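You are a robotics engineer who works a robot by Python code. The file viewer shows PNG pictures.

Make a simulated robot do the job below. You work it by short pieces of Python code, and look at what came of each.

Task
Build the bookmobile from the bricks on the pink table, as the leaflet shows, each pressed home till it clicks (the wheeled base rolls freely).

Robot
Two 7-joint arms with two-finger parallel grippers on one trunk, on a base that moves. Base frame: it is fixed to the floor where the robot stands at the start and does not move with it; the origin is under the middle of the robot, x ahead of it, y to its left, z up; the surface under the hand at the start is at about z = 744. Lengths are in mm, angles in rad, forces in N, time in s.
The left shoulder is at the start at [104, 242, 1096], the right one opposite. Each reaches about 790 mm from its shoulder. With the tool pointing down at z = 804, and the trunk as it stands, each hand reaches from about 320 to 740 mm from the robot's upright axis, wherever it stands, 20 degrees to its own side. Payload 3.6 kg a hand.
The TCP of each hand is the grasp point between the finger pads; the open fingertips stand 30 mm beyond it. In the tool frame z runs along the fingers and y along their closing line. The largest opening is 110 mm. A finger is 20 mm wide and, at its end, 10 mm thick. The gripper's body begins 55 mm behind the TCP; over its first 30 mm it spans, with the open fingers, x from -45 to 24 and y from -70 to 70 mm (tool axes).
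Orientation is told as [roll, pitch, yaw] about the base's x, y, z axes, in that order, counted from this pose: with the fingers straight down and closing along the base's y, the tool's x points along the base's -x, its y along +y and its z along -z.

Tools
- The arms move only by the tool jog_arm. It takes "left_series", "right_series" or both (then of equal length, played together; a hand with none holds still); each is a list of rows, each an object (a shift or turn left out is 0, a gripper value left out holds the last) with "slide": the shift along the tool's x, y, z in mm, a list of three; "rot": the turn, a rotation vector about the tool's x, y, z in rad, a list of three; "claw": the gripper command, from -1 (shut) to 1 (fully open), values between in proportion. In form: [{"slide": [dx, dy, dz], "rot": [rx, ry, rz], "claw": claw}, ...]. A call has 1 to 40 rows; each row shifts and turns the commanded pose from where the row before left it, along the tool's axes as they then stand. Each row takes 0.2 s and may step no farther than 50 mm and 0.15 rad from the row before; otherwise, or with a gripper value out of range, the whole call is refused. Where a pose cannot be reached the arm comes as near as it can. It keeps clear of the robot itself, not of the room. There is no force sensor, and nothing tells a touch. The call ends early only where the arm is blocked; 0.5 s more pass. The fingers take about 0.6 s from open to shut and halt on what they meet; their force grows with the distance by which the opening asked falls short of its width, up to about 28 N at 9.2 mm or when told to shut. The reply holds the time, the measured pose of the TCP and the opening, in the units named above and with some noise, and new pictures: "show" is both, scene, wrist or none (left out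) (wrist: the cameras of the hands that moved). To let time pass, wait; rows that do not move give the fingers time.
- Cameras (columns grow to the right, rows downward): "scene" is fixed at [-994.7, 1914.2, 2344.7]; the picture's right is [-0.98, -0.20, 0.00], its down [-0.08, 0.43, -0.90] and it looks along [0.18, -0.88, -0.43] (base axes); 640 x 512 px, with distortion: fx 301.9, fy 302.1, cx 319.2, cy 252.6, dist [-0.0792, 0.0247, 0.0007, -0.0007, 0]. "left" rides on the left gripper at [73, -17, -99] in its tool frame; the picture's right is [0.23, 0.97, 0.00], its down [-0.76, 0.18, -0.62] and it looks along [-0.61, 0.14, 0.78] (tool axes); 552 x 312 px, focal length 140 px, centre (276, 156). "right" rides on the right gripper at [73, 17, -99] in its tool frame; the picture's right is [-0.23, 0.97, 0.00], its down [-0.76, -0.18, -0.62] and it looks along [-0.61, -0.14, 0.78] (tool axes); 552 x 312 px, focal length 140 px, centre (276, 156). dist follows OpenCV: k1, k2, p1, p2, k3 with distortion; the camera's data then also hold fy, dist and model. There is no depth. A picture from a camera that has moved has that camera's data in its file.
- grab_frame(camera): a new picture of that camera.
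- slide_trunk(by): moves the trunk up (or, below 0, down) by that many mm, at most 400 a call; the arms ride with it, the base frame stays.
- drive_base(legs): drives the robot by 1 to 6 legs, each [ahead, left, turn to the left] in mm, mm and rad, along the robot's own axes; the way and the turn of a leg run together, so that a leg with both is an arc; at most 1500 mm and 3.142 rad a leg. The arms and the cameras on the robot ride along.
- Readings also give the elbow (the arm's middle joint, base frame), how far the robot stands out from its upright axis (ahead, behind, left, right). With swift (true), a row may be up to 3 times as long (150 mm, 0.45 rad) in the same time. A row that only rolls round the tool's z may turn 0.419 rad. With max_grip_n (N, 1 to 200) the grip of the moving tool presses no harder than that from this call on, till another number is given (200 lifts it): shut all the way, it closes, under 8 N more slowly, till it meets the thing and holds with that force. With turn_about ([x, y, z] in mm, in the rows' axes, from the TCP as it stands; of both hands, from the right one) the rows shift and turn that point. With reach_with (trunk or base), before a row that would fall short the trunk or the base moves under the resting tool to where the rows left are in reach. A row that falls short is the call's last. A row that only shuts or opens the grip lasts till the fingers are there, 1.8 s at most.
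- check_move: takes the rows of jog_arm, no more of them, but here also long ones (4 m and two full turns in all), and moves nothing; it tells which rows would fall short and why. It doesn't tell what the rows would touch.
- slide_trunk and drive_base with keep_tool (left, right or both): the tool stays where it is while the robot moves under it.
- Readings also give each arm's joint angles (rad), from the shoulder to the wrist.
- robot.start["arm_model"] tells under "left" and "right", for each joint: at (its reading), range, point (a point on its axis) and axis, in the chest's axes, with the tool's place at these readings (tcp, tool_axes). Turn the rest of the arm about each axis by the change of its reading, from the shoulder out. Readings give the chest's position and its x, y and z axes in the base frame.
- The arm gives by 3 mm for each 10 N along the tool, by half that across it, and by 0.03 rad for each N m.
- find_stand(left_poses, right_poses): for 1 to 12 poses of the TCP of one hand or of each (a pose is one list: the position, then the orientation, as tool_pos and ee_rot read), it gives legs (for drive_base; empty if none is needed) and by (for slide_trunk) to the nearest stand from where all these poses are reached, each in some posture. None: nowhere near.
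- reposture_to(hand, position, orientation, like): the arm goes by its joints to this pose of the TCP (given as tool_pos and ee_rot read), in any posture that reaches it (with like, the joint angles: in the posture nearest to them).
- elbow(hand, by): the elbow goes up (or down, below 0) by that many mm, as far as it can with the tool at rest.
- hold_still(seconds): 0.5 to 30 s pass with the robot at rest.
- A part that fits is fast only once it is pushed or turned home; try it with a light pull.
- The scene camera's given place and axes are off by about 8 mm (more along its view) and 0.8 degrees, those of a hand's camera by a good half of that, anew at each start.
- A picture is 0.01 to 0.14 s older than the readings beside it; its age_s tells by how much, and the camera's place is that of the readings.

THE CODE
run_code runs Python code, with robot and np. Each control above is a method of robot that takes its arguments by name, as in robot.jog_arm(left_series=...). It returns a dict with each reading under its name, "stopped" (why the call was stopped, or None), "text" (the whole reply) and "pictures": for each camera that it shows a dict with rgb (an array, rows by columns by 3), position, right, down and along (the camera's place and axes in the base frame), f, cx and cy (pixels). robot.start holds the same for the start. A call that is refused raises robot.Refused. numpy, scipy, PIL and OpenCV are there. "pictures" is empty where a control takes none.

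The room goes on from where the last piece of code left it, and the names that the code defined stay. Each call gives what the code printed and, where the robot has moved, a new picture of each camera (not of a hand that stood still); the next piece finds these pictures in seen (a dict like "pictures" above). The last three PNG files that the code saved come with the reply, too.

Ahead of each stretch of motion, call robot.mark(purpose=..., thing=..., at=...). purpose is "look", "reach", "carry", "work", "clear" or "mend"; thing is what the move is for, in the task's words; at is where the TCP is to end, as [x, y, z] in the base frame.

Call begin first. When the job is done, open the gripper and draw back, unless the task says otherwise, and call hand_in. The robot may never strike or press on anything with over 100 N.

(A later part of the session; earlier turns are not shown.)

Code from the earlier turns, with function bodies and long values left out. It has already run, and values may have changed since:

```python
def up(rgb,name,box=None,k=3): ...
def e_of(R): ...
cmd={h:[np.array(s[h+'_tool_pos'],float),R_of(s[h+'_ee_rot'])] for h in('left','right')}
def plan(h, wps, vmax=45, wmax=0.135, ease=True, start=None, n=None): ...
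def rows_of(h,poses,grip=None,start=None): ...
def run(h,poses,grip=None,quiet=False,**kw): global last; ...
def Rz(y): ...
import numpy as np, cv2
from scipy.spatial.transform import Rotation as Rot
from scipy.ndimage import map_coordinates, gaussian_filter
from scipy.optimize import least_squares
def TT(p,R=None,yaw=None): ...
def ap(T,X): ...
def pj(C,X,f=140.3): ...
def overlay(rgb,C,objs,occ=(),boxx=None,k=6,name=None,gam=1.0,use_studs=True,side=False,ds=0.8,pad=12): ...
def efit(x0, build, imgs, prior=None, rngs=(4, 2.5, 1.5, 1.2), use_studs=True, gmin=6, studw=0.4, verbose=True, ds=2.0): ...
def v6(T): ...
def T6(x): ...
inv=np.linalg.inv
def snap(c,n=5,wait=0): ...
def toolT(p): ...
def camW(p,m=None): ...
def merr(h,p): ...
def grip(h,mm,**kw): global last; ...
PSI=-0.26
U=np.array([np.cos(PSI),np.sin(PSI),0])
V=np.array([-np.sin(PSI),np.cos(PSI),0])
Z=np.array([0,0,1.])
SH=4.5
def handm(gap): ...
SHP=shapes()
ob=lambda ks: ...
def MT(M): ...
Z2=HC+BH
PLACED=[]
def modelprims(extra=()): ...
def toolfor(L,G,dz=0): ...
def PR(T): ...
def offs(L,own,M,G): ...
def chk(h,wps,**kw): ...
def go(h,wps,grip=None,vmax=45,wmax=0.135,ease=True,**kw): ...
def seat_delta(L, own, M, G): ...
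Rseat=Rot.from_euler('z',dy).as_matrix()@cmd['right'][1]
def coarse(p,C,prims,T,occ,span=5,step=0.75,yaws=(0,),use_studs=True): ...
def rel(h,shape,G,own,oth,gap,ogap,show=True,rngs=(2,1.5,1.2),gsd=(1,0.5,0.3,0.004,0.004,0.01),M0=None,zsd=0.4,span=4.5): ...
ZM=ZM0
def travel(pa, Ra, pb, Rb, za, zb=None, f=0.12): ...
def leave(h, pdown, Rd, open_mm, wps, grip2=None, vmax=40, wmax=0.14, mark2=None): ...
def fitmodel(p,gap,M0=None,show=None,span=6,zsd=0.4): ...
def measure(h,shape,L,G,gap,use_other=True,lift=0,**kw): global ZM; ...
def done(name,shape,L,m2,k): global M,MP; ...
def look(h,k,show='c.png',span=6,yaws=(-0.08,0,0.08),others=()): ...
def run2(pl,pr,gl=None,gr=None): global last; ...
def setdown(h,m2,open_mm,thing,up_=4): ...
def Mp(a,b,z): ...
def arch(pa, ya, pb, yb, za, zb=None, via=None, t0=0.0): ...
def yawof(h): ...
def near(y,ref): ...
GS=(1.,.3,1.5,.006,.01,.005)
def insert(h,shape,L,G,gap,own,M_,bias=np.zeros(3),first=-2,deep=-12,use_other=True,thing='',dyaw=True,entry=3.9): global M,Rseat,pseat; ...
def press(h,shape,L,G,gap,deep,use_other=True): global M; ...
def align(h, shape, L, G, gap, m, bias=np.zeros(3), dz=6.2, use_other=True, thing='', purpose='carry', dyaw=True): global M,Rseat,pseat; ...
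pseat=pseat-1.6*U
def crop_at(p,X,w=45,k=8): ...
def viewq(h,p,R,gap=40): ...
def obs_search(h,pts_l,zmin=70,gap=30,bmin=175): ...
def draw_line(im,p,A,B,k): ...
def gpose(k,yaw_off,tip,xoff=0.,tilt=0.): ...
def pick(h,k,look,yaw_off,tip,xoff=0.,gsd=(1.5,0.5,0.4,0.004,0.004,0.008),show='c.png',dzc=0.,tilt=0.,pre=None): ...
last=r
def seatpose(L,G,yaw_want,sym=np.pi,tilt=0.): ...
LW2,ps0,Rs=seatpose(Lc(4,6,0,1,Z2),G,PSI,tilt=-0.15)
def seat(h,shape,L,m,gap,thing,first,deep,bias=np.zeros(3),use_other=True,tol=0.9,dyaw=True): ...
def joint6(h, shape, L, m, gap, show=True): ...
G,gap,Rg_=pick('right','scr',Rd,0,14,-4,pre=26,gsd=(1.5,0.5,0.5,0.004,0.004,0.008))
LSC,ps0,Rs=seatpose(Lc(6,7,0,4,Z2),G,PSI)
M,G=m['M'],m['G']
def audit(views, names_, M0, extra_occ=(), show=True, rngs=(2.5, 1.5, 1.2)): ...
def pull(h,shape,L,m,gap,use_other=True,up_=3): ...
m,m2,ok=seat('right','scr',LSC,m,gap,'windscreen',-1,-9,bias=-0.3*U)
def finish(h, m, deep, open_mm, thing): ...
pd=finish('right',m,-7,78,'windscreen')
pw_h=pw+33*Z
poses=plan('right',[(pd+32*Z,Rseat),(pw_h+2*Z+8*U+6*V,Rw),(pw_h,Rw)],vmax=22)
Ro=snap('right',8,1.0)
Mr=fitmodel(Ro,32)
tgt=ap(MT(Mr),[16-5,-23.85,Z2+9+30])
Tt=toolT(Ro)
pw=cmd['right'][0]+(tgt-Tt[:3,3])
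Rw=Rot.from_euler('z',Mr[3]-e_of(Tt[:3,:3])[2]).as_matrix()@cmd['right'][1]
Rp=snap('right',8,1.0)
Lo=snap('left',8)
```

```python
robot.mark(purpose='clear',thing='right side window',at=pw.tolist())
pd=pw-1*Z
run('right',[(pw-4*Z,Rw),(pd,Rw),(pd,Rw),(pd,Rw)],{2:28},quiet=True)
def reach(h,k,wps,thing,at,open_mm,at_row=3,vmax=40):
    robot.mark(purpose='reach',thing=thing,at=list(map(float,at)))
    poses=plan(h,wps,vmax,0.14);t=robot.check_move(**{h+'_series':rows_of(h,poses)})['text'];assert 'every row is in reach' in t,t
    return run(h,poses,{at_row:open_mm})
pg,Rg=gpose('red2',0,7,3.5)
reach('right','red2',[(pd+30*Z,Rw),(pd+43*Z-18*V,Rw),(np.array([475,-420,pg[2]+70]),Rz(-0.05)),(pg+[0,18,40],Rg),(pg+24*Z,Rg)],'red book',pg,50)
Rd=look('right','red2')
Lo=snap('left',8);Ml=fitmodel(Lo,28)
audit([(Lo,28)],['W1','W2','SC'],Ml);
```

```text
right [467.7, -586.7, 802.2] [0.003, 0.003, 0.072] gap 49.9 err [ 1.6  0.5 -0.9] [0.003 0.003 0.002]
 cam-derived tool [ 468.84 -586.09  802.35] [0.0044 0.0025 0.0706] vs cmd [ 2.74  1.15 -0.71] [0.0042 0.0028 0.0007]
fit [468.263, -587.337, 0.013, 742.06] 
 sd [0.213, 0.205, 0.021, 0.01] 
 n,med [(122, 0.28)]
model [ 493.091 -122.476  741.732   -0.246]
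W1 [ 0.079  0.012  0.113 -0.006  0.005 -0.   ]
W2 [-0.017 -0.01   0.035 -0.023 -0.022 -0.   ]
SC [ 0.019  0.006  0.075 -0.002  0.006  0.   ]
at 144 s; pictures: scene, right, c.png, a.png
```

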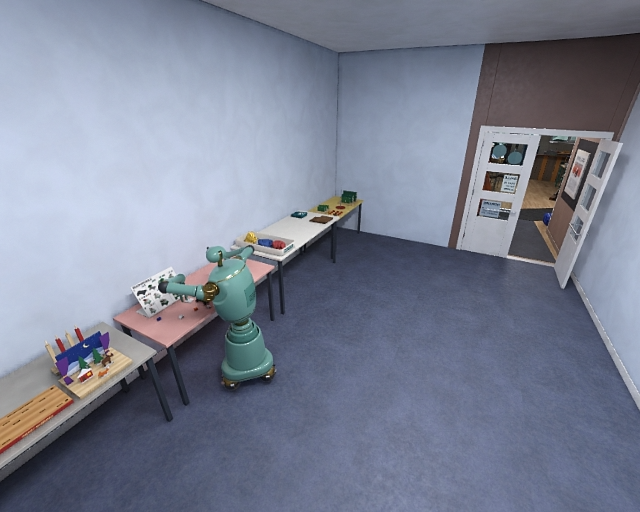

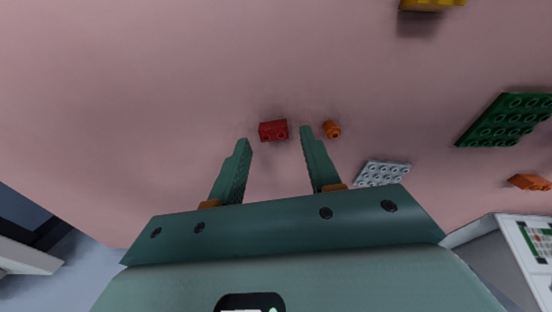

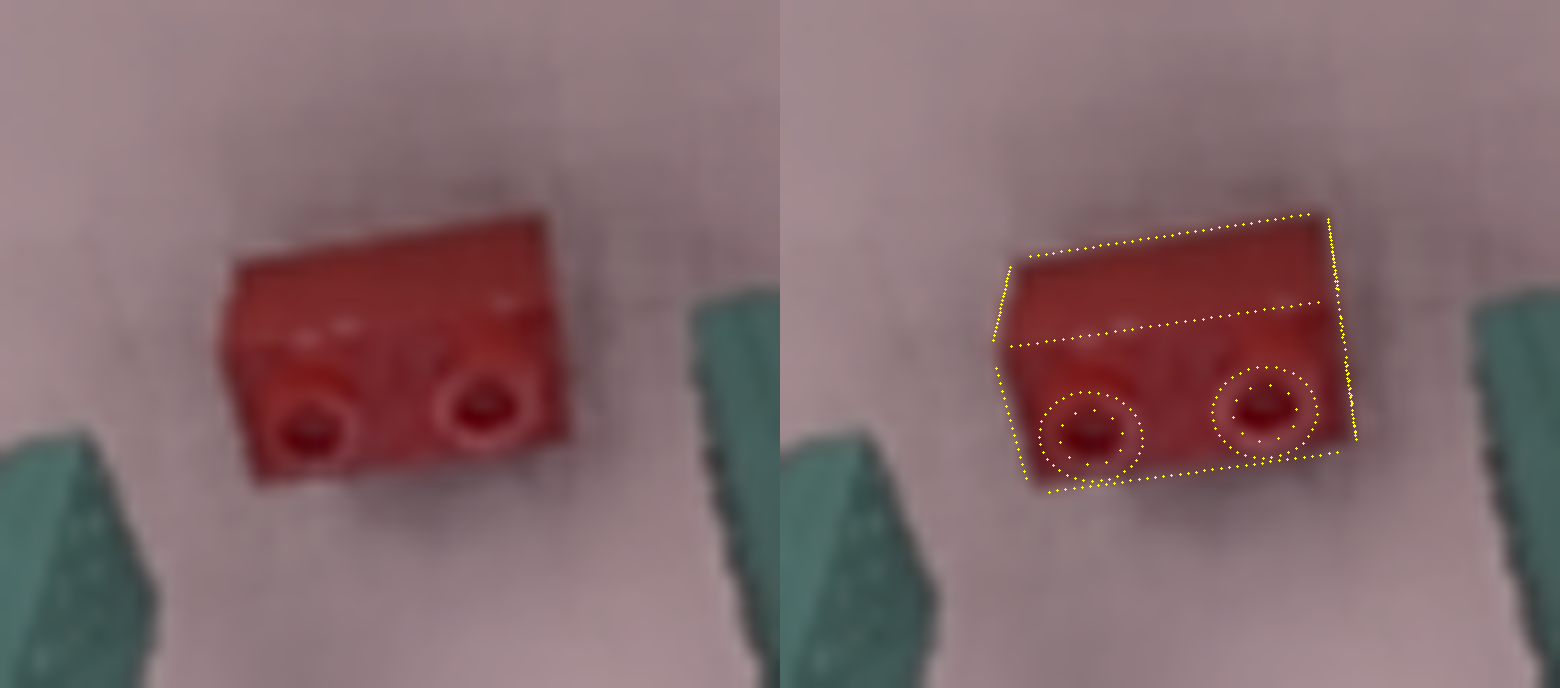

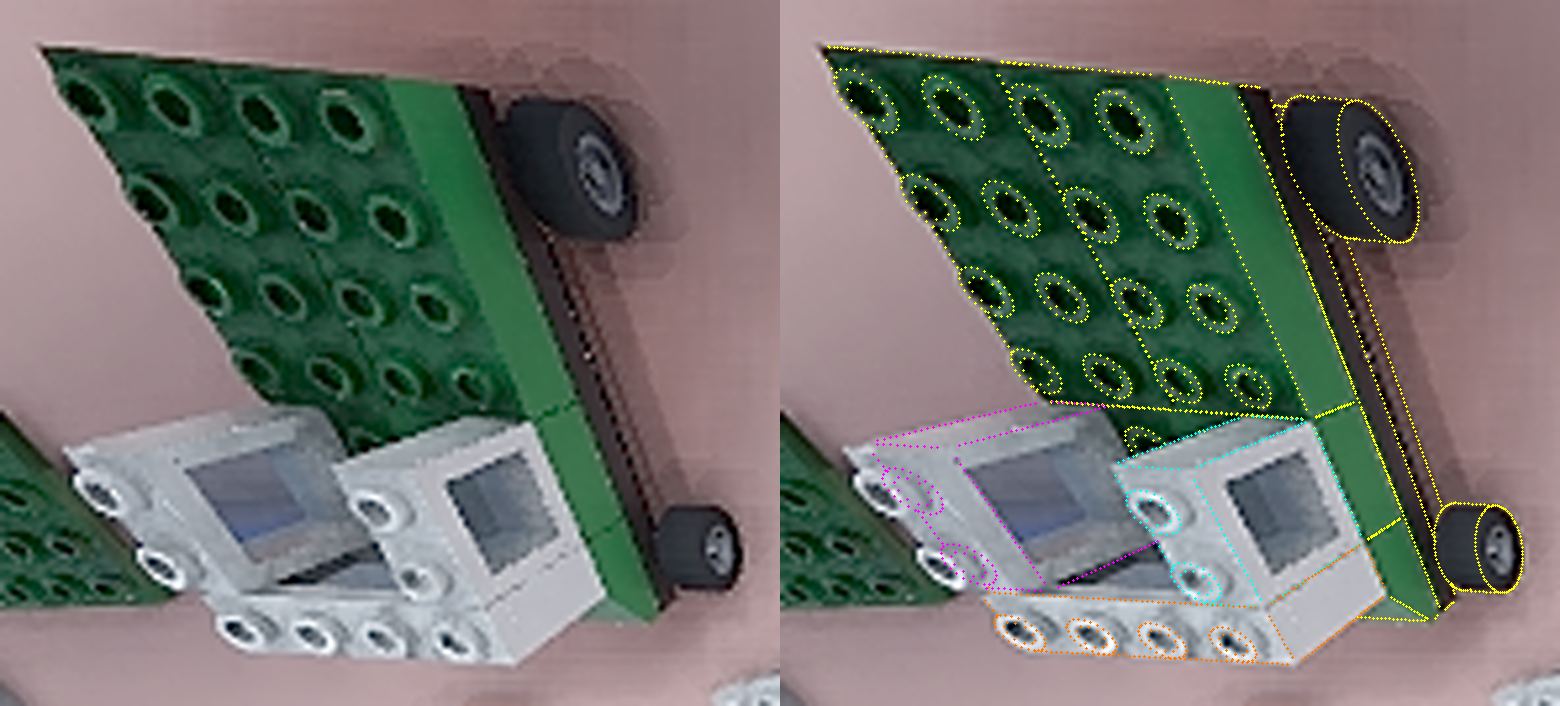

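```python
PL0=list(PLACED);PLACED[:]=[e for e in PL0 if e[0]!='W2'];MP=modelprims()
Ml=fitmodel(Lo,28);Cl=camW(Lo);Tm=MT(Ml)
best=[]
for roll0 in(0.03,0.06,0.09,0.12):
    def b(x): return [(Cl,[(SHP['win'],Tm@TT(LW2[:3,3])@T6(x)@TT([0,0,0],LW2[:3,:3]))],[(MP,Tm)])]
    x=efit([0,0,8*roll0,roll0,0,0],b,[Lo['rgb']],prior=lambda x:np.r_[x[:2]/0.3,(x[2]-8*x[3])/1.0,x[3]/0.3,x[4]/0.05,x[5]/0.01],rngs=(3,2,1.5,1.2))
C,objs,oc=b(x)[0];overlay(Lo['rgb'],C,objs,oc,k=None,name='a.png',gam=0.6,side=True,pad=18)
PLACED[:]=PL0;MP=modelprims()
```

```text
model [ 493.116 -122.446  741.772   -0.246]
fit [-0.001, -0.053, 0.149, -0.031, -0.032, 0.0] 
 sd [0.225, 0.288, 0.591, 0.016, 0.011, 0.009] 
 n,med [(118, 0.33)]
fit [-0.02, -0.049, 0.935, 0.131, 0.008, 0.0] 
 sd [0.201, 0.28, 0.43, 0.018, 0.011, 0.009] 
 n,med [(128, 0.23)]
fit [-0.021, -0.049, 0.936, 0.131, 0.008, 0.0] 
 sd [0.201, 0.28, 0.431, 0.018, 0.011, 0.009] 
 n,med [(127, 0.23)]
fit [-0.021, -0.049, 0.936, 0.131, 0.008, 0.0] 
 sd [0.201, 0.28, 0.431, 0.018, 0.011, 0.009] 
 n,med [(127, 0.23)]
at 144 s; pictures: a.png
```

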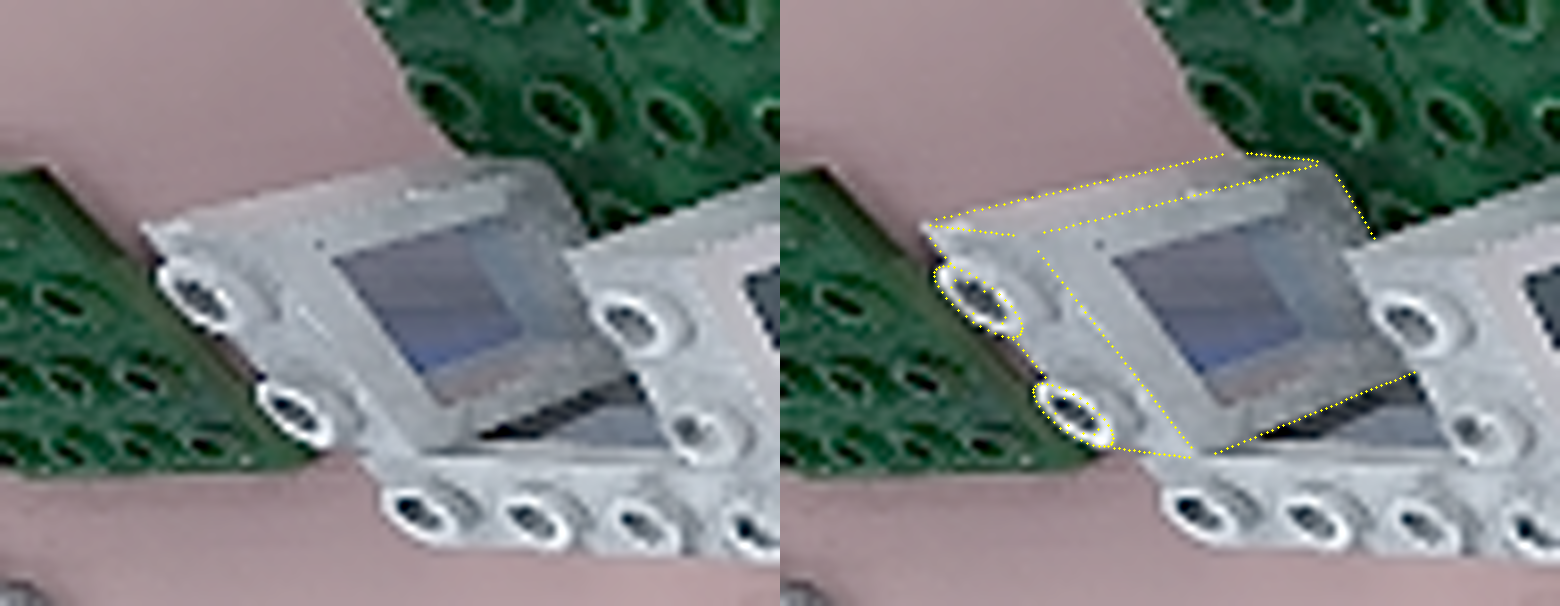

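```python
M=Ml.copy();M[2]=ZM
pw=ap(MT(M),[16-5,-24,Z2+9+30]);Rw=Rz(M[3])
robot.mark(purpose='mend',thing='right side window',at=pw.tolist())
r=go('left',[(pw+52*Z+25*V,Rw),(pw+46*Z,Rw)],grip=38,vmax=35)
Lo=snap('left',8,1.0);merr('left',Lo)
PLACED[:]=[e for e in PL0 if e[0]!='W2'];PLACED.append(('W2','win',TT(LW2[:3,3])@T6([0,0,0.94,0.131,0,0])@TT([0,0,0],LW2[:3,:3])));MP=modelprims()
Ml=fitmodel(Lo,38,show='a.png')
PLACED[:]=PL0;MP=modelprims()
print(ap(inv(MT(Ml)),toolT(Lo)[:3,3]))
```

```text
left [498.2, -147.7, 881.0] [0.007, -0.001, -0.249] gap 38.0 err [0.3 0.7 3. ] [ 0.007 -0.003 -0.003]
 cam-derived tool [ 497.17 -149.17  881.12] [ 0.0055 -0.0031 -0.2476] vs cmd [-0.76 -0.76  3.12] [ 0.0045 -0.0044 -0.0015]
model [ 491.957 -121.615  742.664   -0.247]
[ 11.8018 -25.4361 138.4607]
at 147 s; pictures: scene, left, a.png
```

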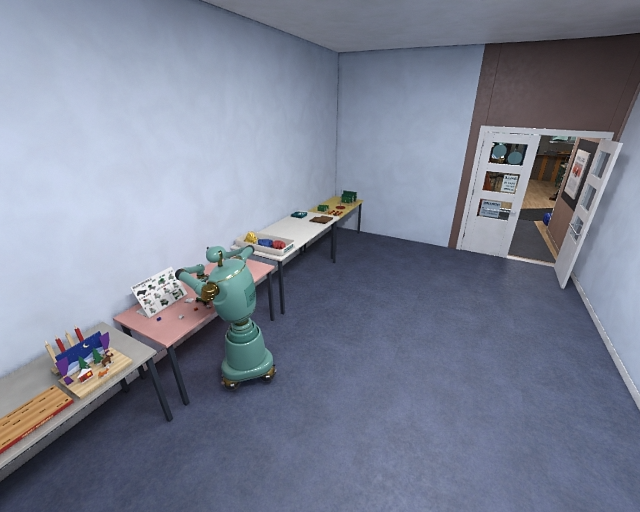

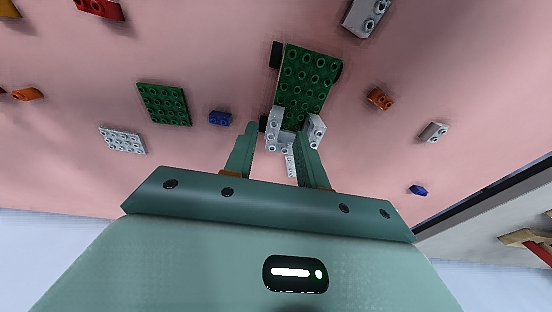

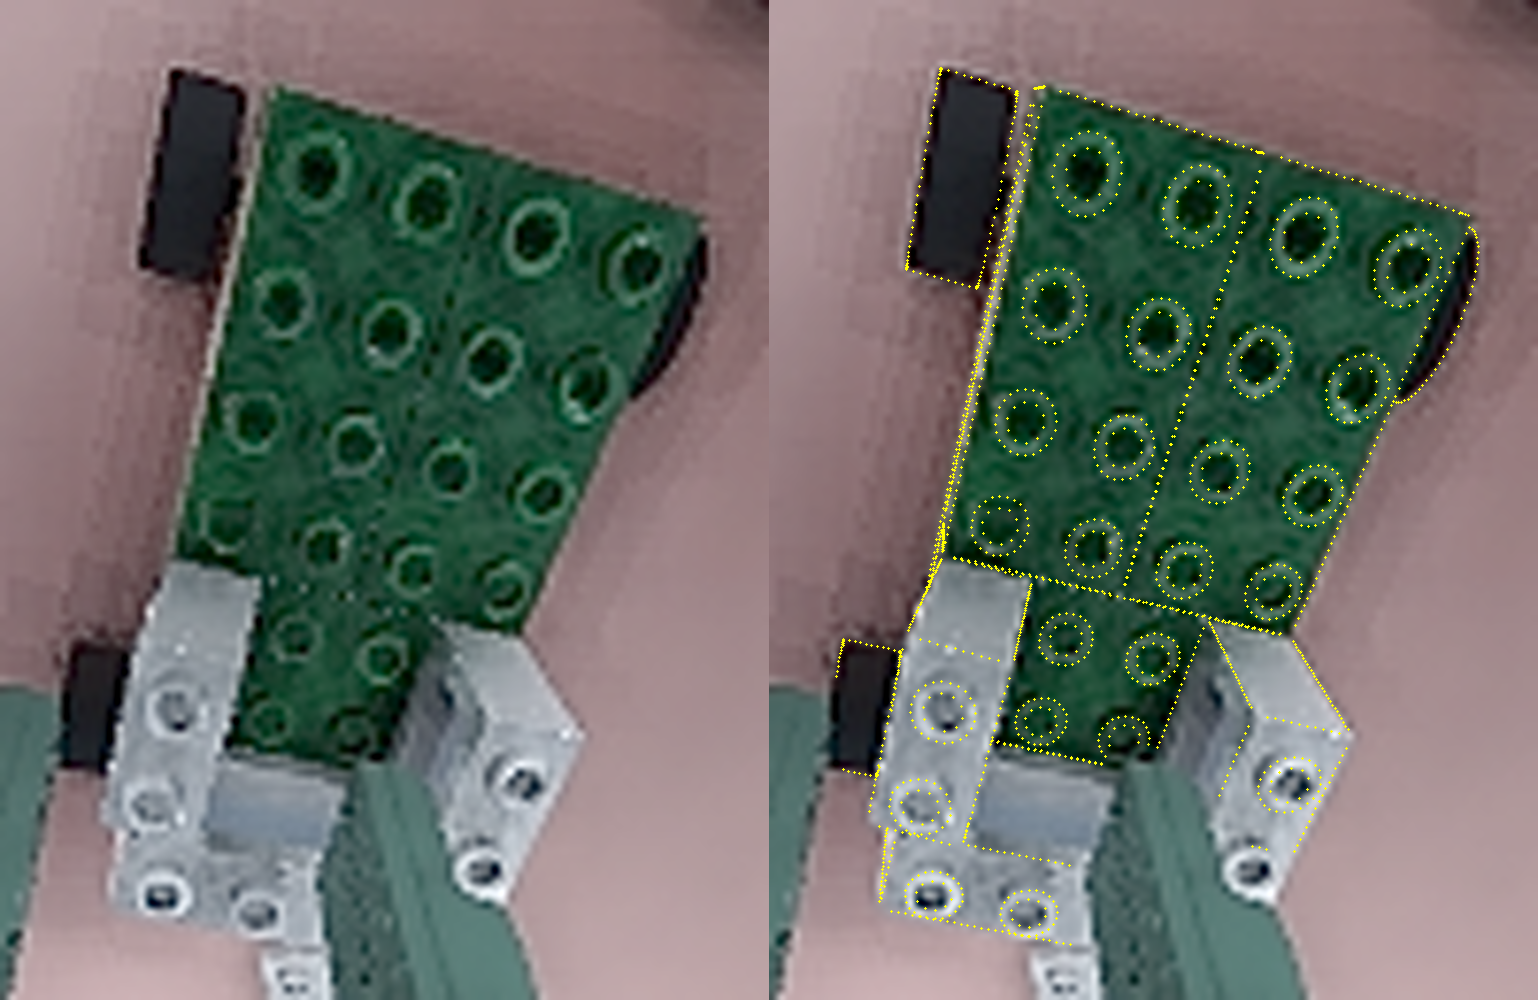

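```python
cmd['left'][0]=cmd['left'][0]+[0,0,2.7]
tgt=ap(MT(Ml),[16-5,-24.2,Z2+9+30]);Tt=toolT(Lo)
pw=cmd['left'][0]+(tgt-Tt[:3,3]);Rw=cmd['left'][1].copy()
robot.mark(purpose='mend',thing='right side window',at=pw.tolist())
run('left',plan('left',[(pw+38*Z,Rw),(pw,Rw)],vmax=15)+[(pw,Rw)],quiet=True)
r=grip('left',0)
run('left',[(pw-z*Z,Rw) for z in(3,6,9,9)],quiet=True)
Lp=snap('left',8,1.0);merr('left',Lp)
audit([(Lp,15)],['W1','W2','SC'],Ml);
```

```text
left [497.6, -147.4, 834.0] [0.007, -0.001, -0.249] gap 14.8 err [ 0.1 -0.4  1.6] [ 0.007 -0.003 -0.003]
 cam-derived tool [ 496.62 -148.26  832.96] [ 0.0039 -0.004  -0.2479] vs cmd [-0.84 -1.25  9.52] [ 0.0027 -0.0049 -0.0017]
W1 [ 0.116 -0.08  -0.302 -0.047  0.01   0.001]
W2 [ 0.073  0.02   1.222 -0.02   0.017  0.   ]
SC [ 0.     0.008  0.332 -0.006  0.001  0.   ]
at 150 s; pictures: scene, left, a.png
```

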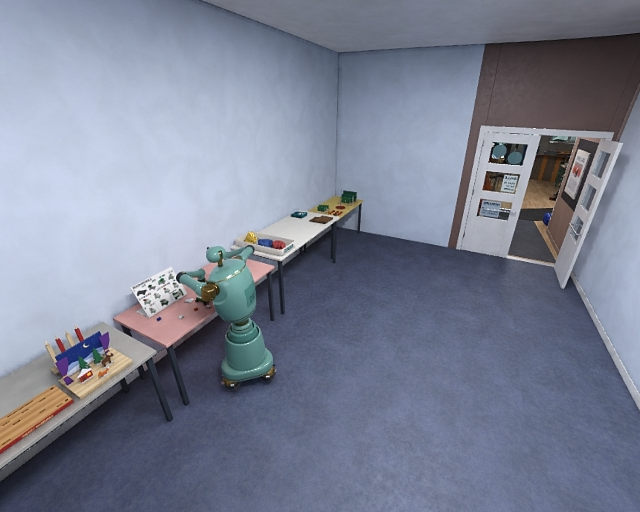

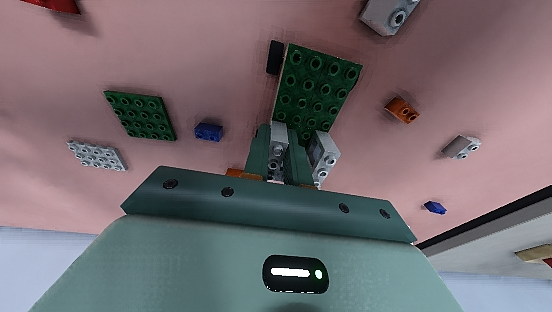

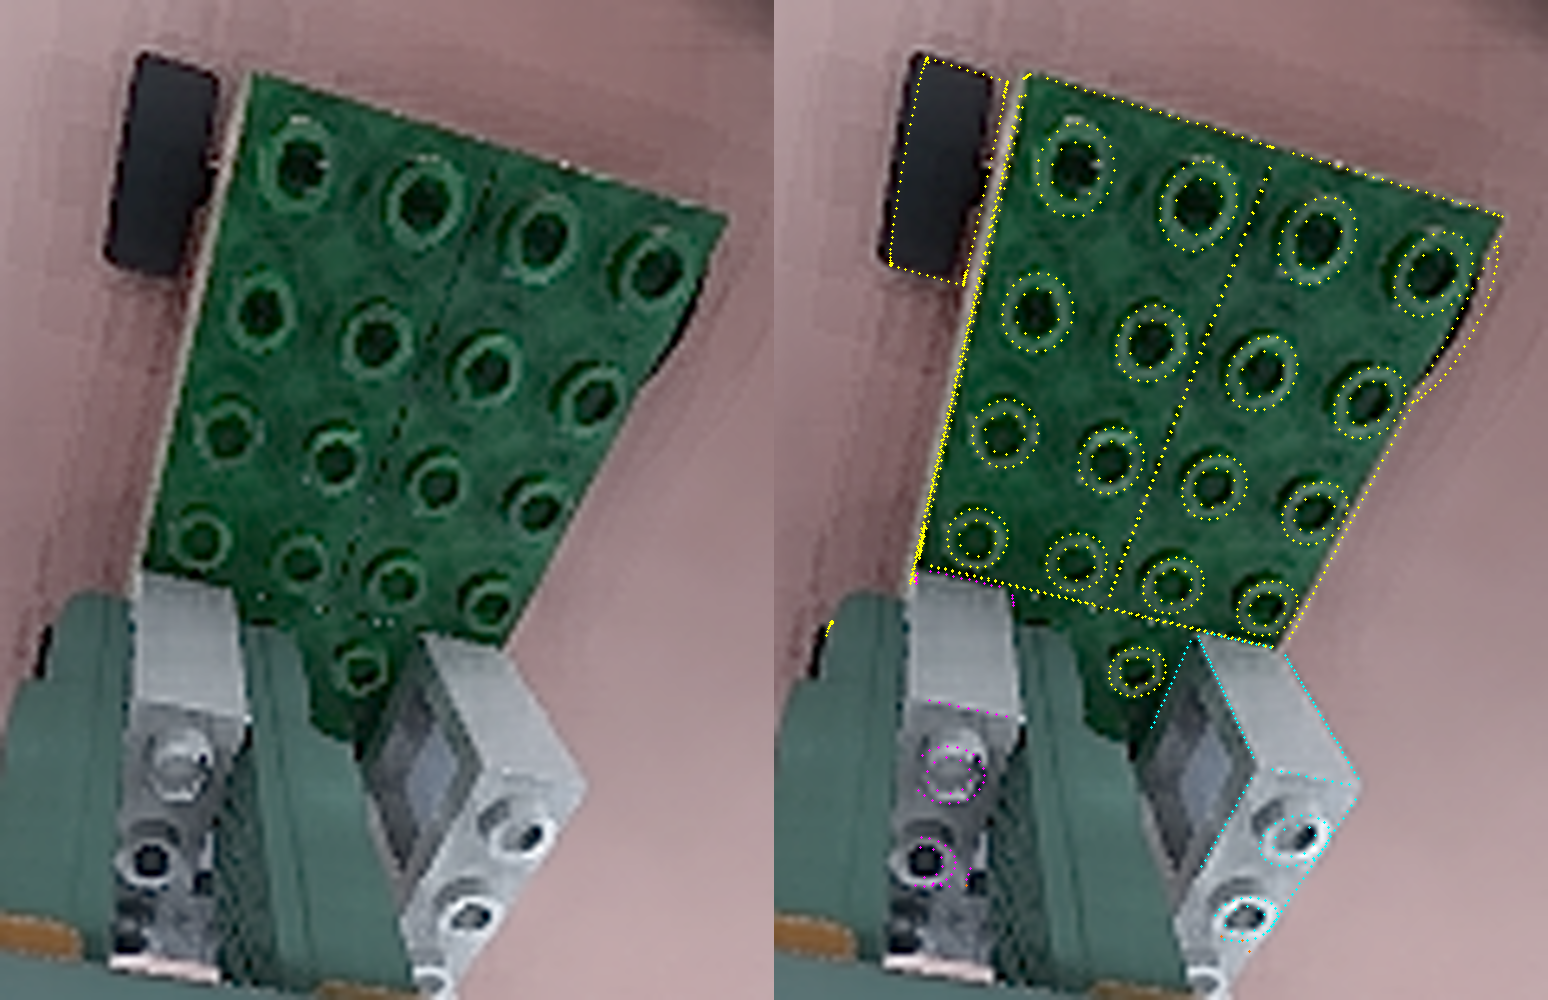

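```python
def free6(p,gap,M0,names_,inits,show='a.png'):
    keep=list(PLACED);PLACED[:]=[e for e in keep if e[0] not in names_];base=modelprims();PLACED[:]=keep
    fr=[e for e in keep if e[0] in names_];C=camW(p);HM=handm(gap)
    for q in HM: q['grow']=0.6
    oc=[(HM,toolT(p))];T0=MT(M0)
    def b(x):
        Tm=T0@TT([0,0,50])@T6(x[:6])@TT([0,0,-50])
        return [(C,[(base,Tm)]+[(SHP[sh],Tm@TT(T[:3,3])@T6(x[6+6*j:12+6*j])@TT([0,0,0],T[:3,:3])) for j,(n,sh,T) in enumerate(fr)],oc)]
    sd=np.r_[5,5,5,.2,.05,.05,np.tile([.2,.3,1.5,.1,.02,.005],len(fr))]
    for r0 in inits:
        x0=np.zeros(len(sd));x0[3]=r0
        x0[:2]=T0[:2,:2].T@coarse(p,C,base,b(x0)[0][1][0][1],oc,5)[:2]
        x=efit(x0,b,[p['rgb']],prior=lambda x:x/sd,rngs=(4,3,2,1.5,1.2),studw=0.7)
    C_,objs,o=b(x)[0];overlay(p['rgb'],C_,objs,o,k=None,name=show,gam=0.6,side=True,pad=8,ds=1.2);return x
x=free6(Lp,15,Ml,['W2'],(0,-0.05))
Rp=snap('right',8);up(Rp['rgb'],'b.png',(400,60,552,240),6)
```

```text
fit [-0.084, -0.071, 0.213, 0.062, 0.002, 0.0, 0.1, -0.001, 1.502, -0.045, 0.014, -0.0] 
 sd [0.06, 0.081, 0.222, 0.003, 0.005, 0.002, 0.19, 0.243, 0.589, 0.01, 0.01, 0.005] 
 n,med [(973, 0.26), (90, 0.22)]
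fit [-0.084, -0.063, 0.252, 0.062, 0.001, 0.0, 0.098, -0.002, 1.482, -0.044, 0.014, 0.0] 
 sd [0.06, 0.081, 0.223, 0.003, 0.005, 0.002, 0.19, 0.243, 0.588, 0.01, 0.01, 0.005] 
 n,med [(974, 0.26), (90, 0.22)]
at 150 s; pictures: a.png, b.png
```

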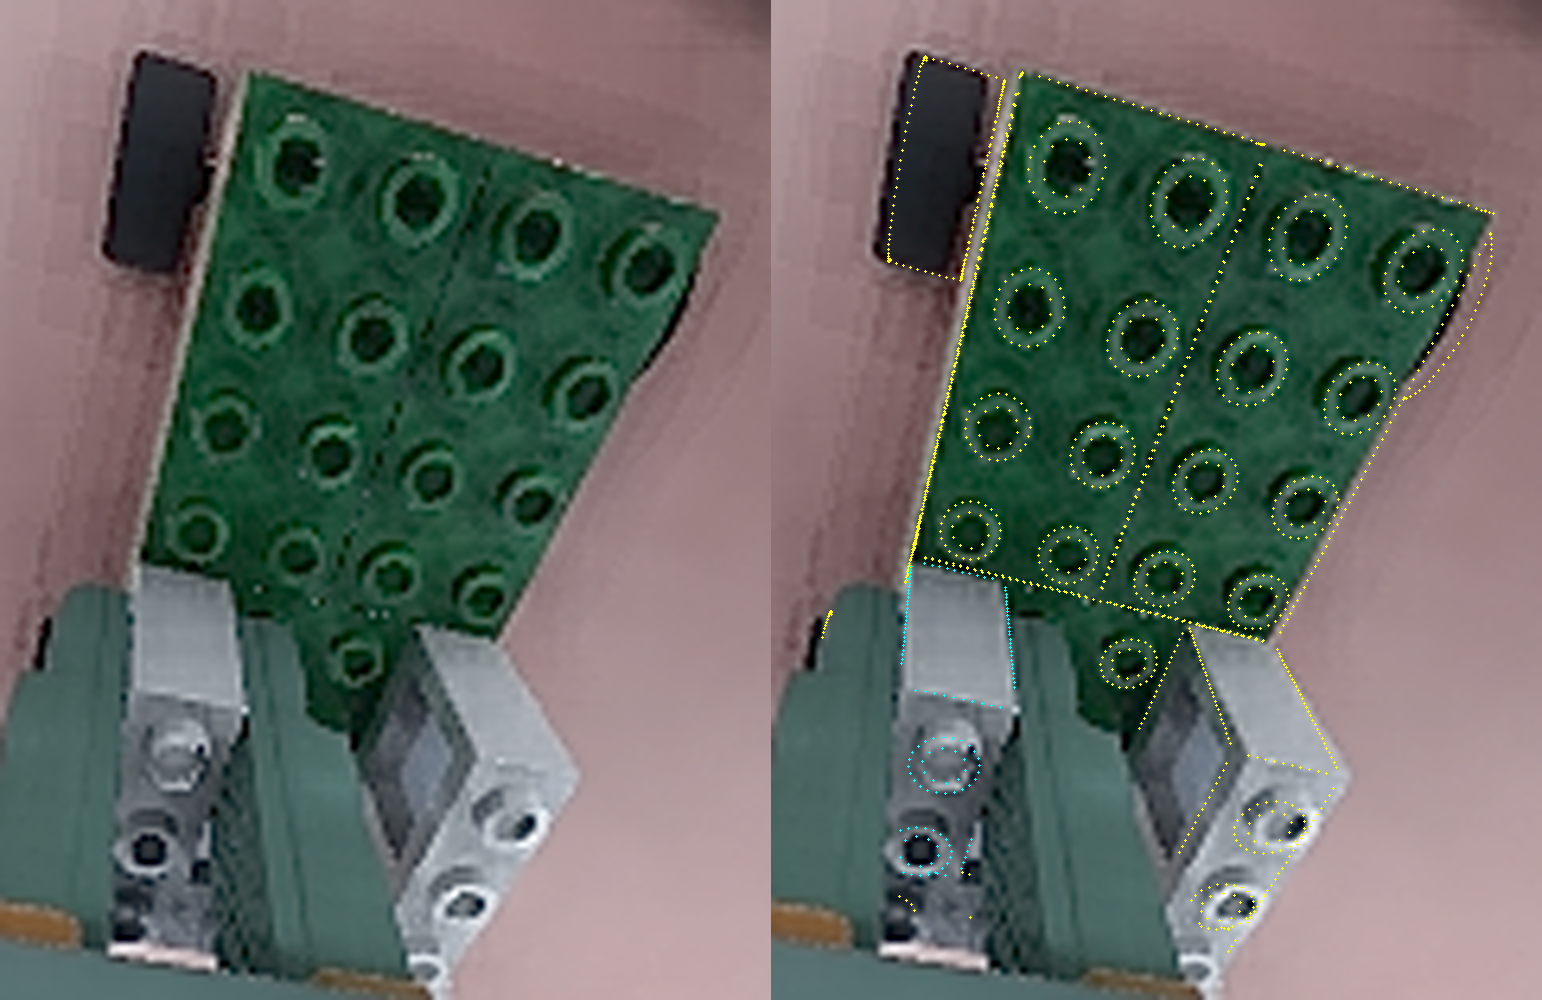

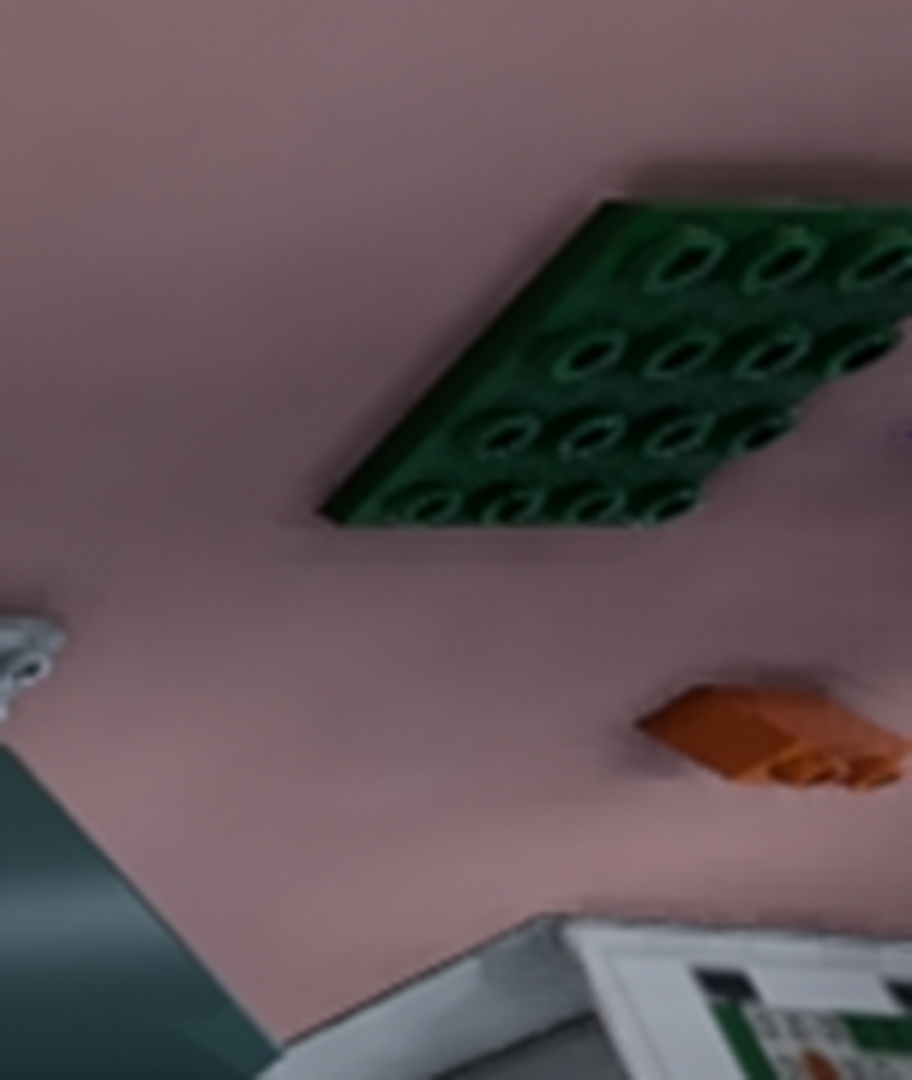

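```python
def holes(p,T,pts,r=3.2):
    C=camW(p);g=gaussian_filter(p['rgb'][:,:,1].astype(float),0.6);out=[]
    for X in pts:
        uv=pj(C,ap(T,X))[0];rad=np.linalg.norm(pj(C,ap(T,np.array(X)+[0,r,0]))[0]-uv)
        for it in range(4):
            yy,xx=np.mgrid[int(uv[1])-8:int(uv[1])+9,int(uv[0])-8:int(uv[0])+9];d=np.hypot(xx+.5-uv[0],yy+.5-uv[1]);v=g[yy,xx]
            w=np.clip(np.percentile(v[d<rad*1.25],70)-v,0,None)*np.clip(rad*1.15-d+.5,0,1);uv=np.array([(w*(xx+.5)).sum(),(w*(yy+.5)).sum()])/w.sum()
        out.append(uv)
    return np.array(out)
pts=np.array([[a,b,Z2+SH] for a in(-56,-40,-24,-8) for b in(-24,-8,8,24)])
for p,M_ in((Lo,Ml),(Lp,Ml)):
    M_=fitmodel(p,38 if p is Lo else 15,M0=M_);T0=MT(M_);H=holes(p,T0,pts)
    for free in([0,1,2,5],[0,1,2,3,4,5]):
        def full(y): x=np.zeros(6);x[free]=y;return x
        f=least_squares(lambda y:(pj(camW(p),ap(T0@TT([0,0,50])@T6(full(y))@TT([0,0,-50]),pts))-H).ravel(),np.zeros(len(free)));print(full(f.x).round(3),'rms',f.fun.std().round(3))
overlay(Lp['rgb'],camW(Lp),[(MP,T0)],[(handm(15),toolT(Lp))],k=None,name='a.png',gam=0.6,side=True,pad=8,ds=1.2);
```

```text
model [ 491.913 -121.741  742.723   -0.249]
[-0.297 -0.23   1.275  0.     0.     0.001] rms 0.182
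[-0.173 -0.118  1.473  0.011 -0.018  0.   ] rms 0.174
model [ 491.778 -122.053  743.468   -0.247]
[-0.338 -0.298  1.16   0.     0.     0.   ] rms 0.096
[-0.281 -0.198  1.138  0.009 -0.005  0.   ] rms 0.086
at 150 s; pictures: a.png
```

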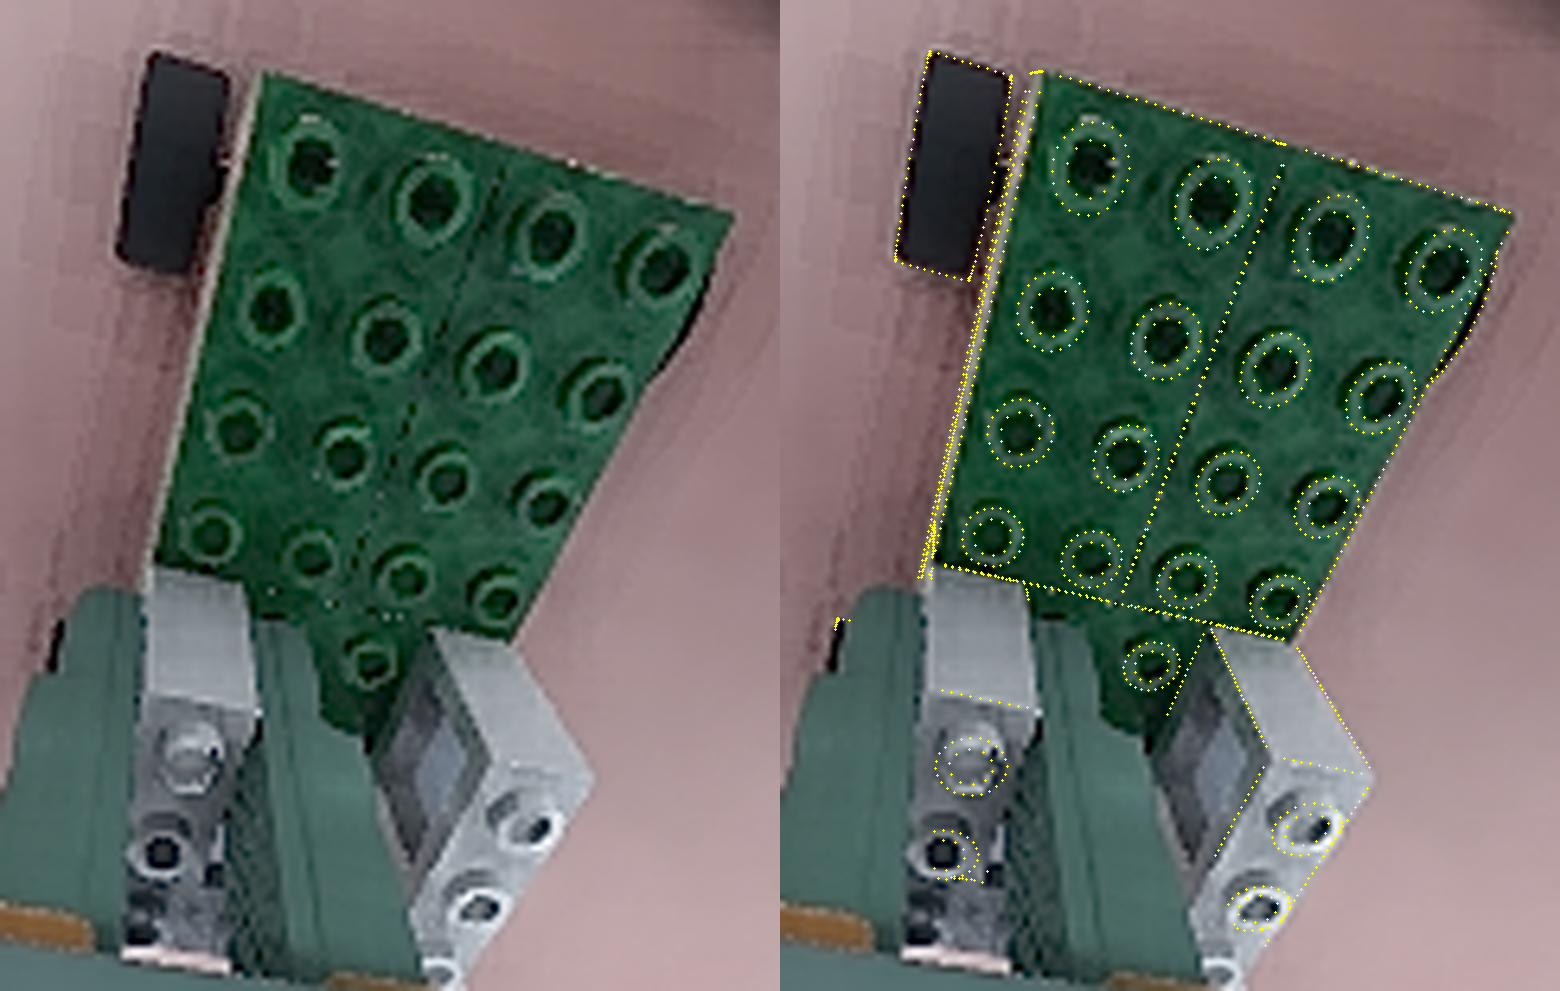

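```python
import inspect
h='left'
pobs=Mp(10,190,145);Robs=Rz(PSI-0.15)
robot.mark(purpose='clear',thing='side window',at=pobs.tolist())
pd=pw-1*Z
run(h,[(pw-5*Z,Rw),(pd,Rw),(pd,Rw),(pd,Rw)],{2:28},quiet=True)
print(last['left_finger_gap'],last['left_tool_pos'])
wps=[(pd+25*Z,Rw),(pd+52*Z,Rw),(pd+62*Z+6*V,Rw),(Mp(12,60,156),Rz(PSI-0.05)),(pobs,Robs)]
poses=plan(h,wps[:2],vmax=22)
poses=poses[:-1]+plan(h,wps[1:],vmax=40,start=poses[-2])
for p,R in poses: print(((p-Mp(0,0,0))@np.c_[U,V,Z]).round(1))
t=robot.check_move(left_series=rows_of(h,poses))['text'];print(t[:200])
```

```text
28.3 [497.3, -146.9, 833.3]
[ 10.5 -22.6  97.4]
[ 10.5 -22.6 115.4]
[ 10.5 -22.6 133.3]
[ 10.5 -19.6 146.4]
[ 11.    7.3 152.8]
[ 11.7  42.1 154.9]
[ 11.7  76.9 154.6]
[ 11.2 111.7 151.6]
[ 10.7 146.5 148.7]
[ 10.2 176.1 146.2]
[ 10. 190. 145.]
every row is in reach
at 151 s; pictures: scene, left
```

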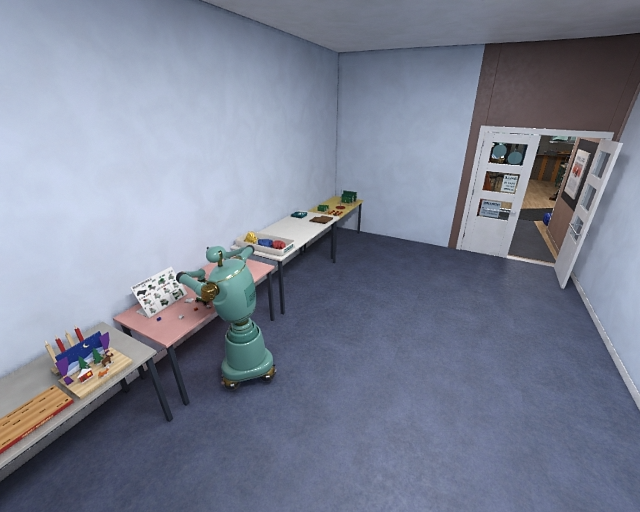

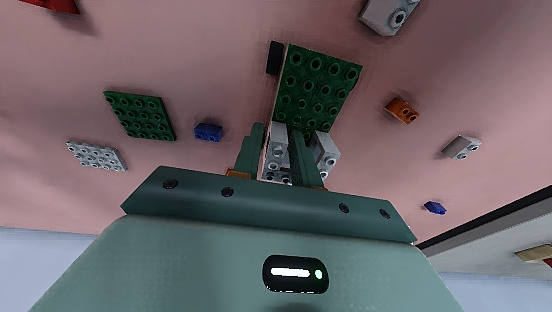

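```python
zs=[8,26,46,60]
poses=[(pd+z*Z,Rw) for z in zs]
poses+=plan(h,[(pd+66*Z+6*V,Rw),(Mp(12,60,158),Rz(PSI-0.05)),(pobs,Robs)],vmax=40,start=poses[-1])
run(h,poses)
pL=snap('left',8,1.0);merr('left',pL)
Mx=fitmodel(pL,last['left_finger_gap'],show='c.png')
x=audit([(pL,last['left_finger_gap'])],['W1','W2','SC'],Mx)
print(x[:6].round(3))
```

```text
left [551.4, 59.0, 888.8] [0.002, 0.0, -0.413] gap 28.3 err [-0.2  0.4  1.7] [ 0.002 -0.001 -0.003]
 cam-derived tool [552.05  58.84 887.05] [ 0.0032 -0.0027 -0.4132] vs cmd [ 0.43  0.24 -0.01] [ 0.0019 -0.0037 -0.0032]
model [ 493.773 -122.544  742.524   -0.248]
W1 [ 0.044  0.003  0.184 -0.007  0.004  0.   ]
W2 [ 0.057 -0.012  0.483  0.001  0.    -0.   ]
SC [ 0.005 -0.002  0.099 -0.004  0.006 -0.   ]
[-0.051 -0.097 -0.138 -0.    -0.     0.   ]
at 153 s; pictures: scene, left, c.png, a.png
```

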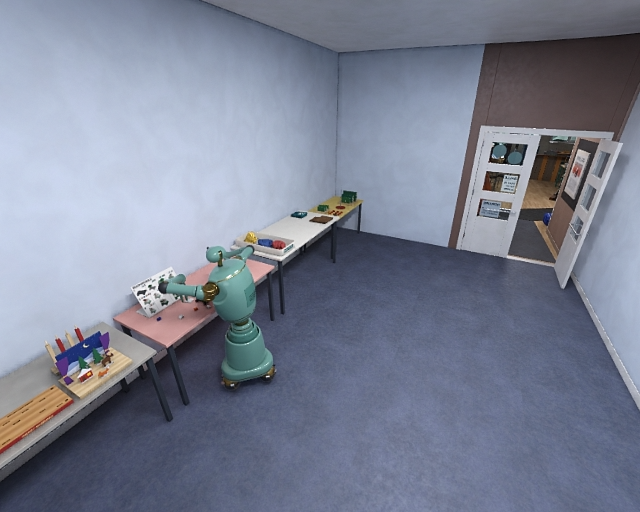

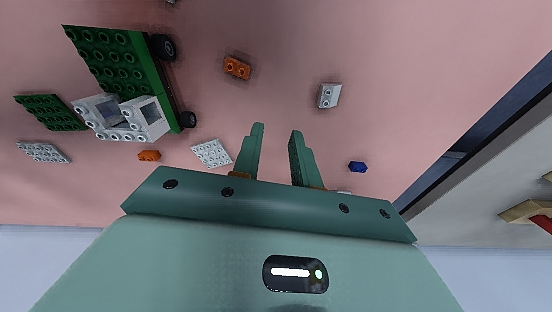

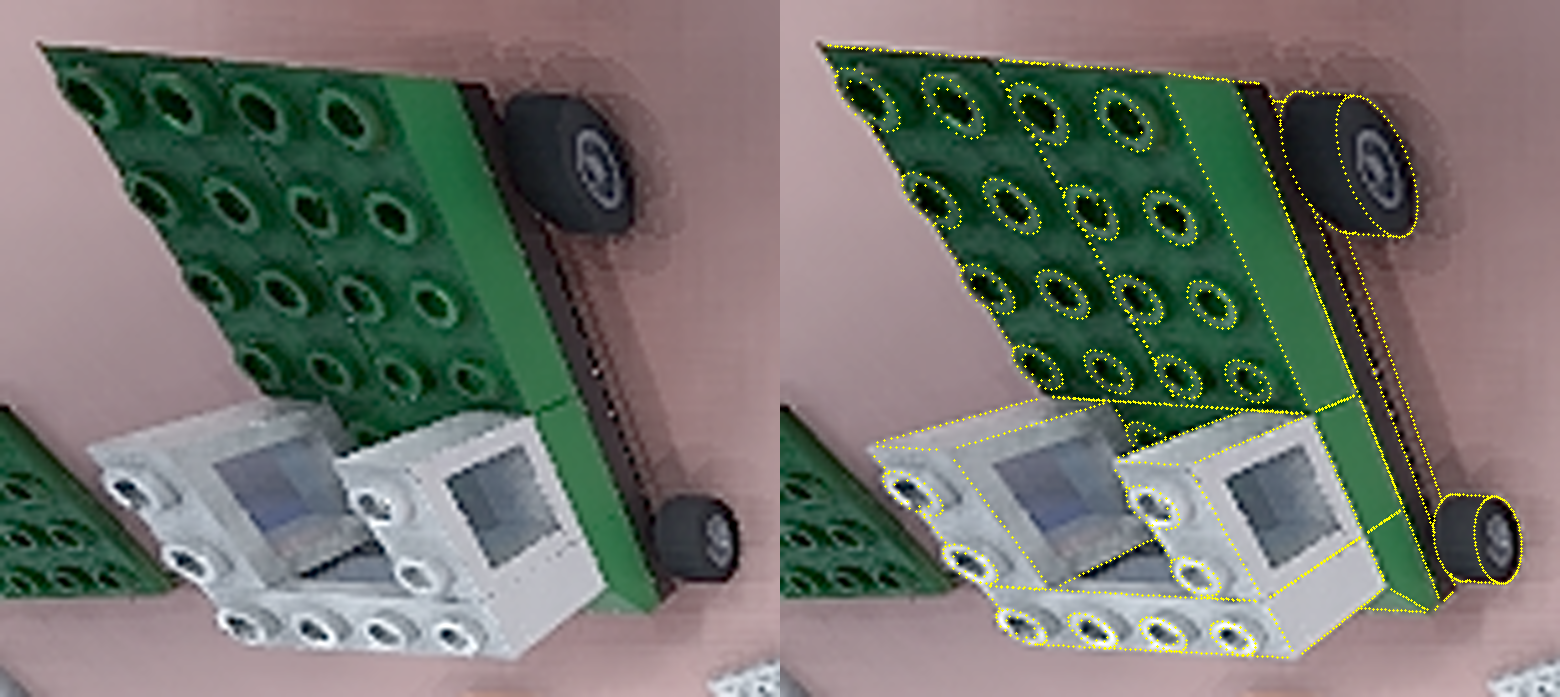

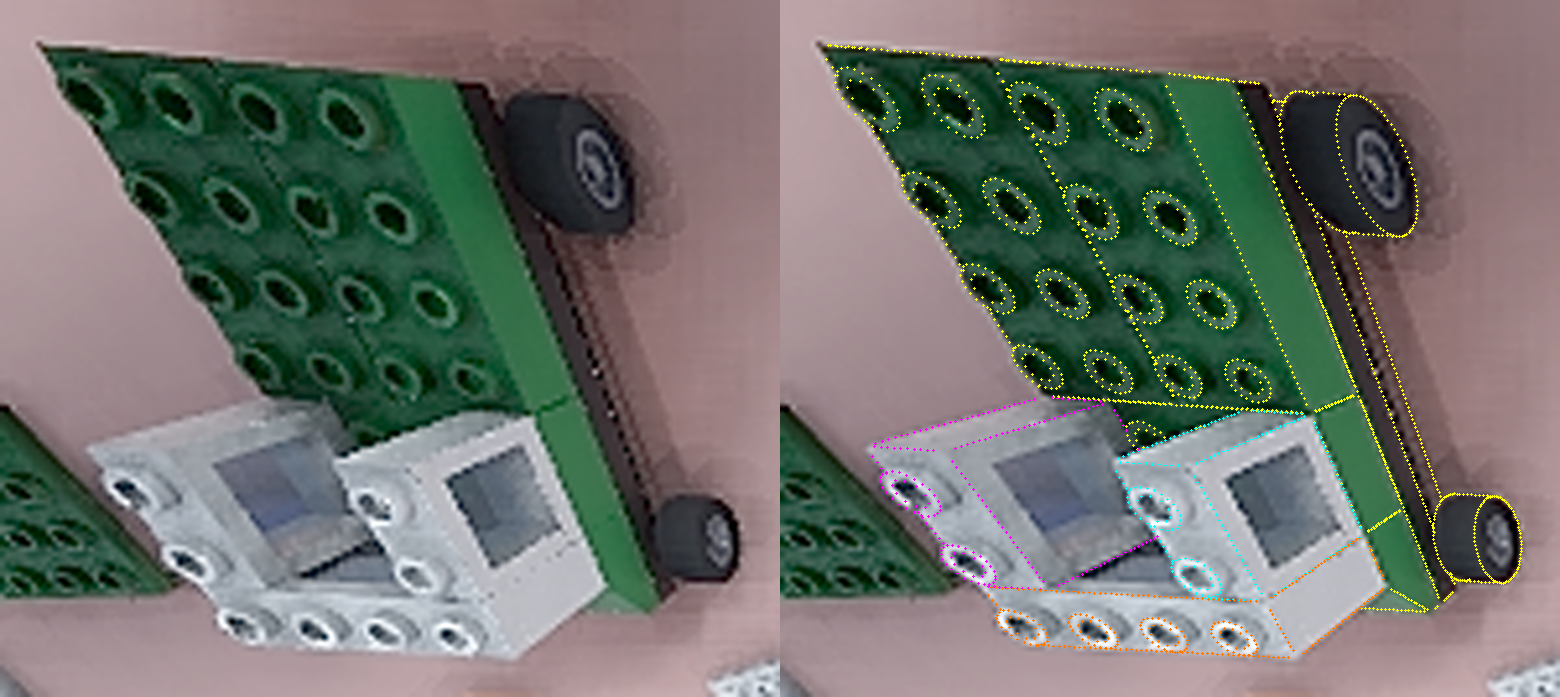

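```python
M=Mx.copy();M[2]=ZM
h='right'
pg,Rg=gpose('red2',0,7,3.5)
robot.mark(purpose='reach',thing='red book brick',at=pg.tolist())
G,gap,pic=pick('right','red2',Rd,0,7,3.5)
print(gap,v6(G))
```

```text
right [463.4, -586.6, 778.0] [0.002, -0.002, 0.016] gap 31.2 err [ 0.7  1.6 -1.1] [ 0.002 -0.002  0.003]
 cam-derived tool [ 464.29 -587.31  778.26] [ 0.0043 -0.0032  0.0172] vs cmd [ 1.59  0.93 -0.8 ] [ 0.0044 -0.0032  0.0046]
fit [-0.258, 0.051, 0.074, 0.0, -0.0, -0.001] 
 sd [0.301, 0.414, 0.388, 0.004, 0.004, 0.008] 
 n,med [(80, 0.37)]
in hand [-3.93 -0.5  36.29]
31.2 [-3.9342 -0.5013 36.2899 -0.002  -3.14   -0.0038]
at 156 s; pictures: scene, right, c.png
```

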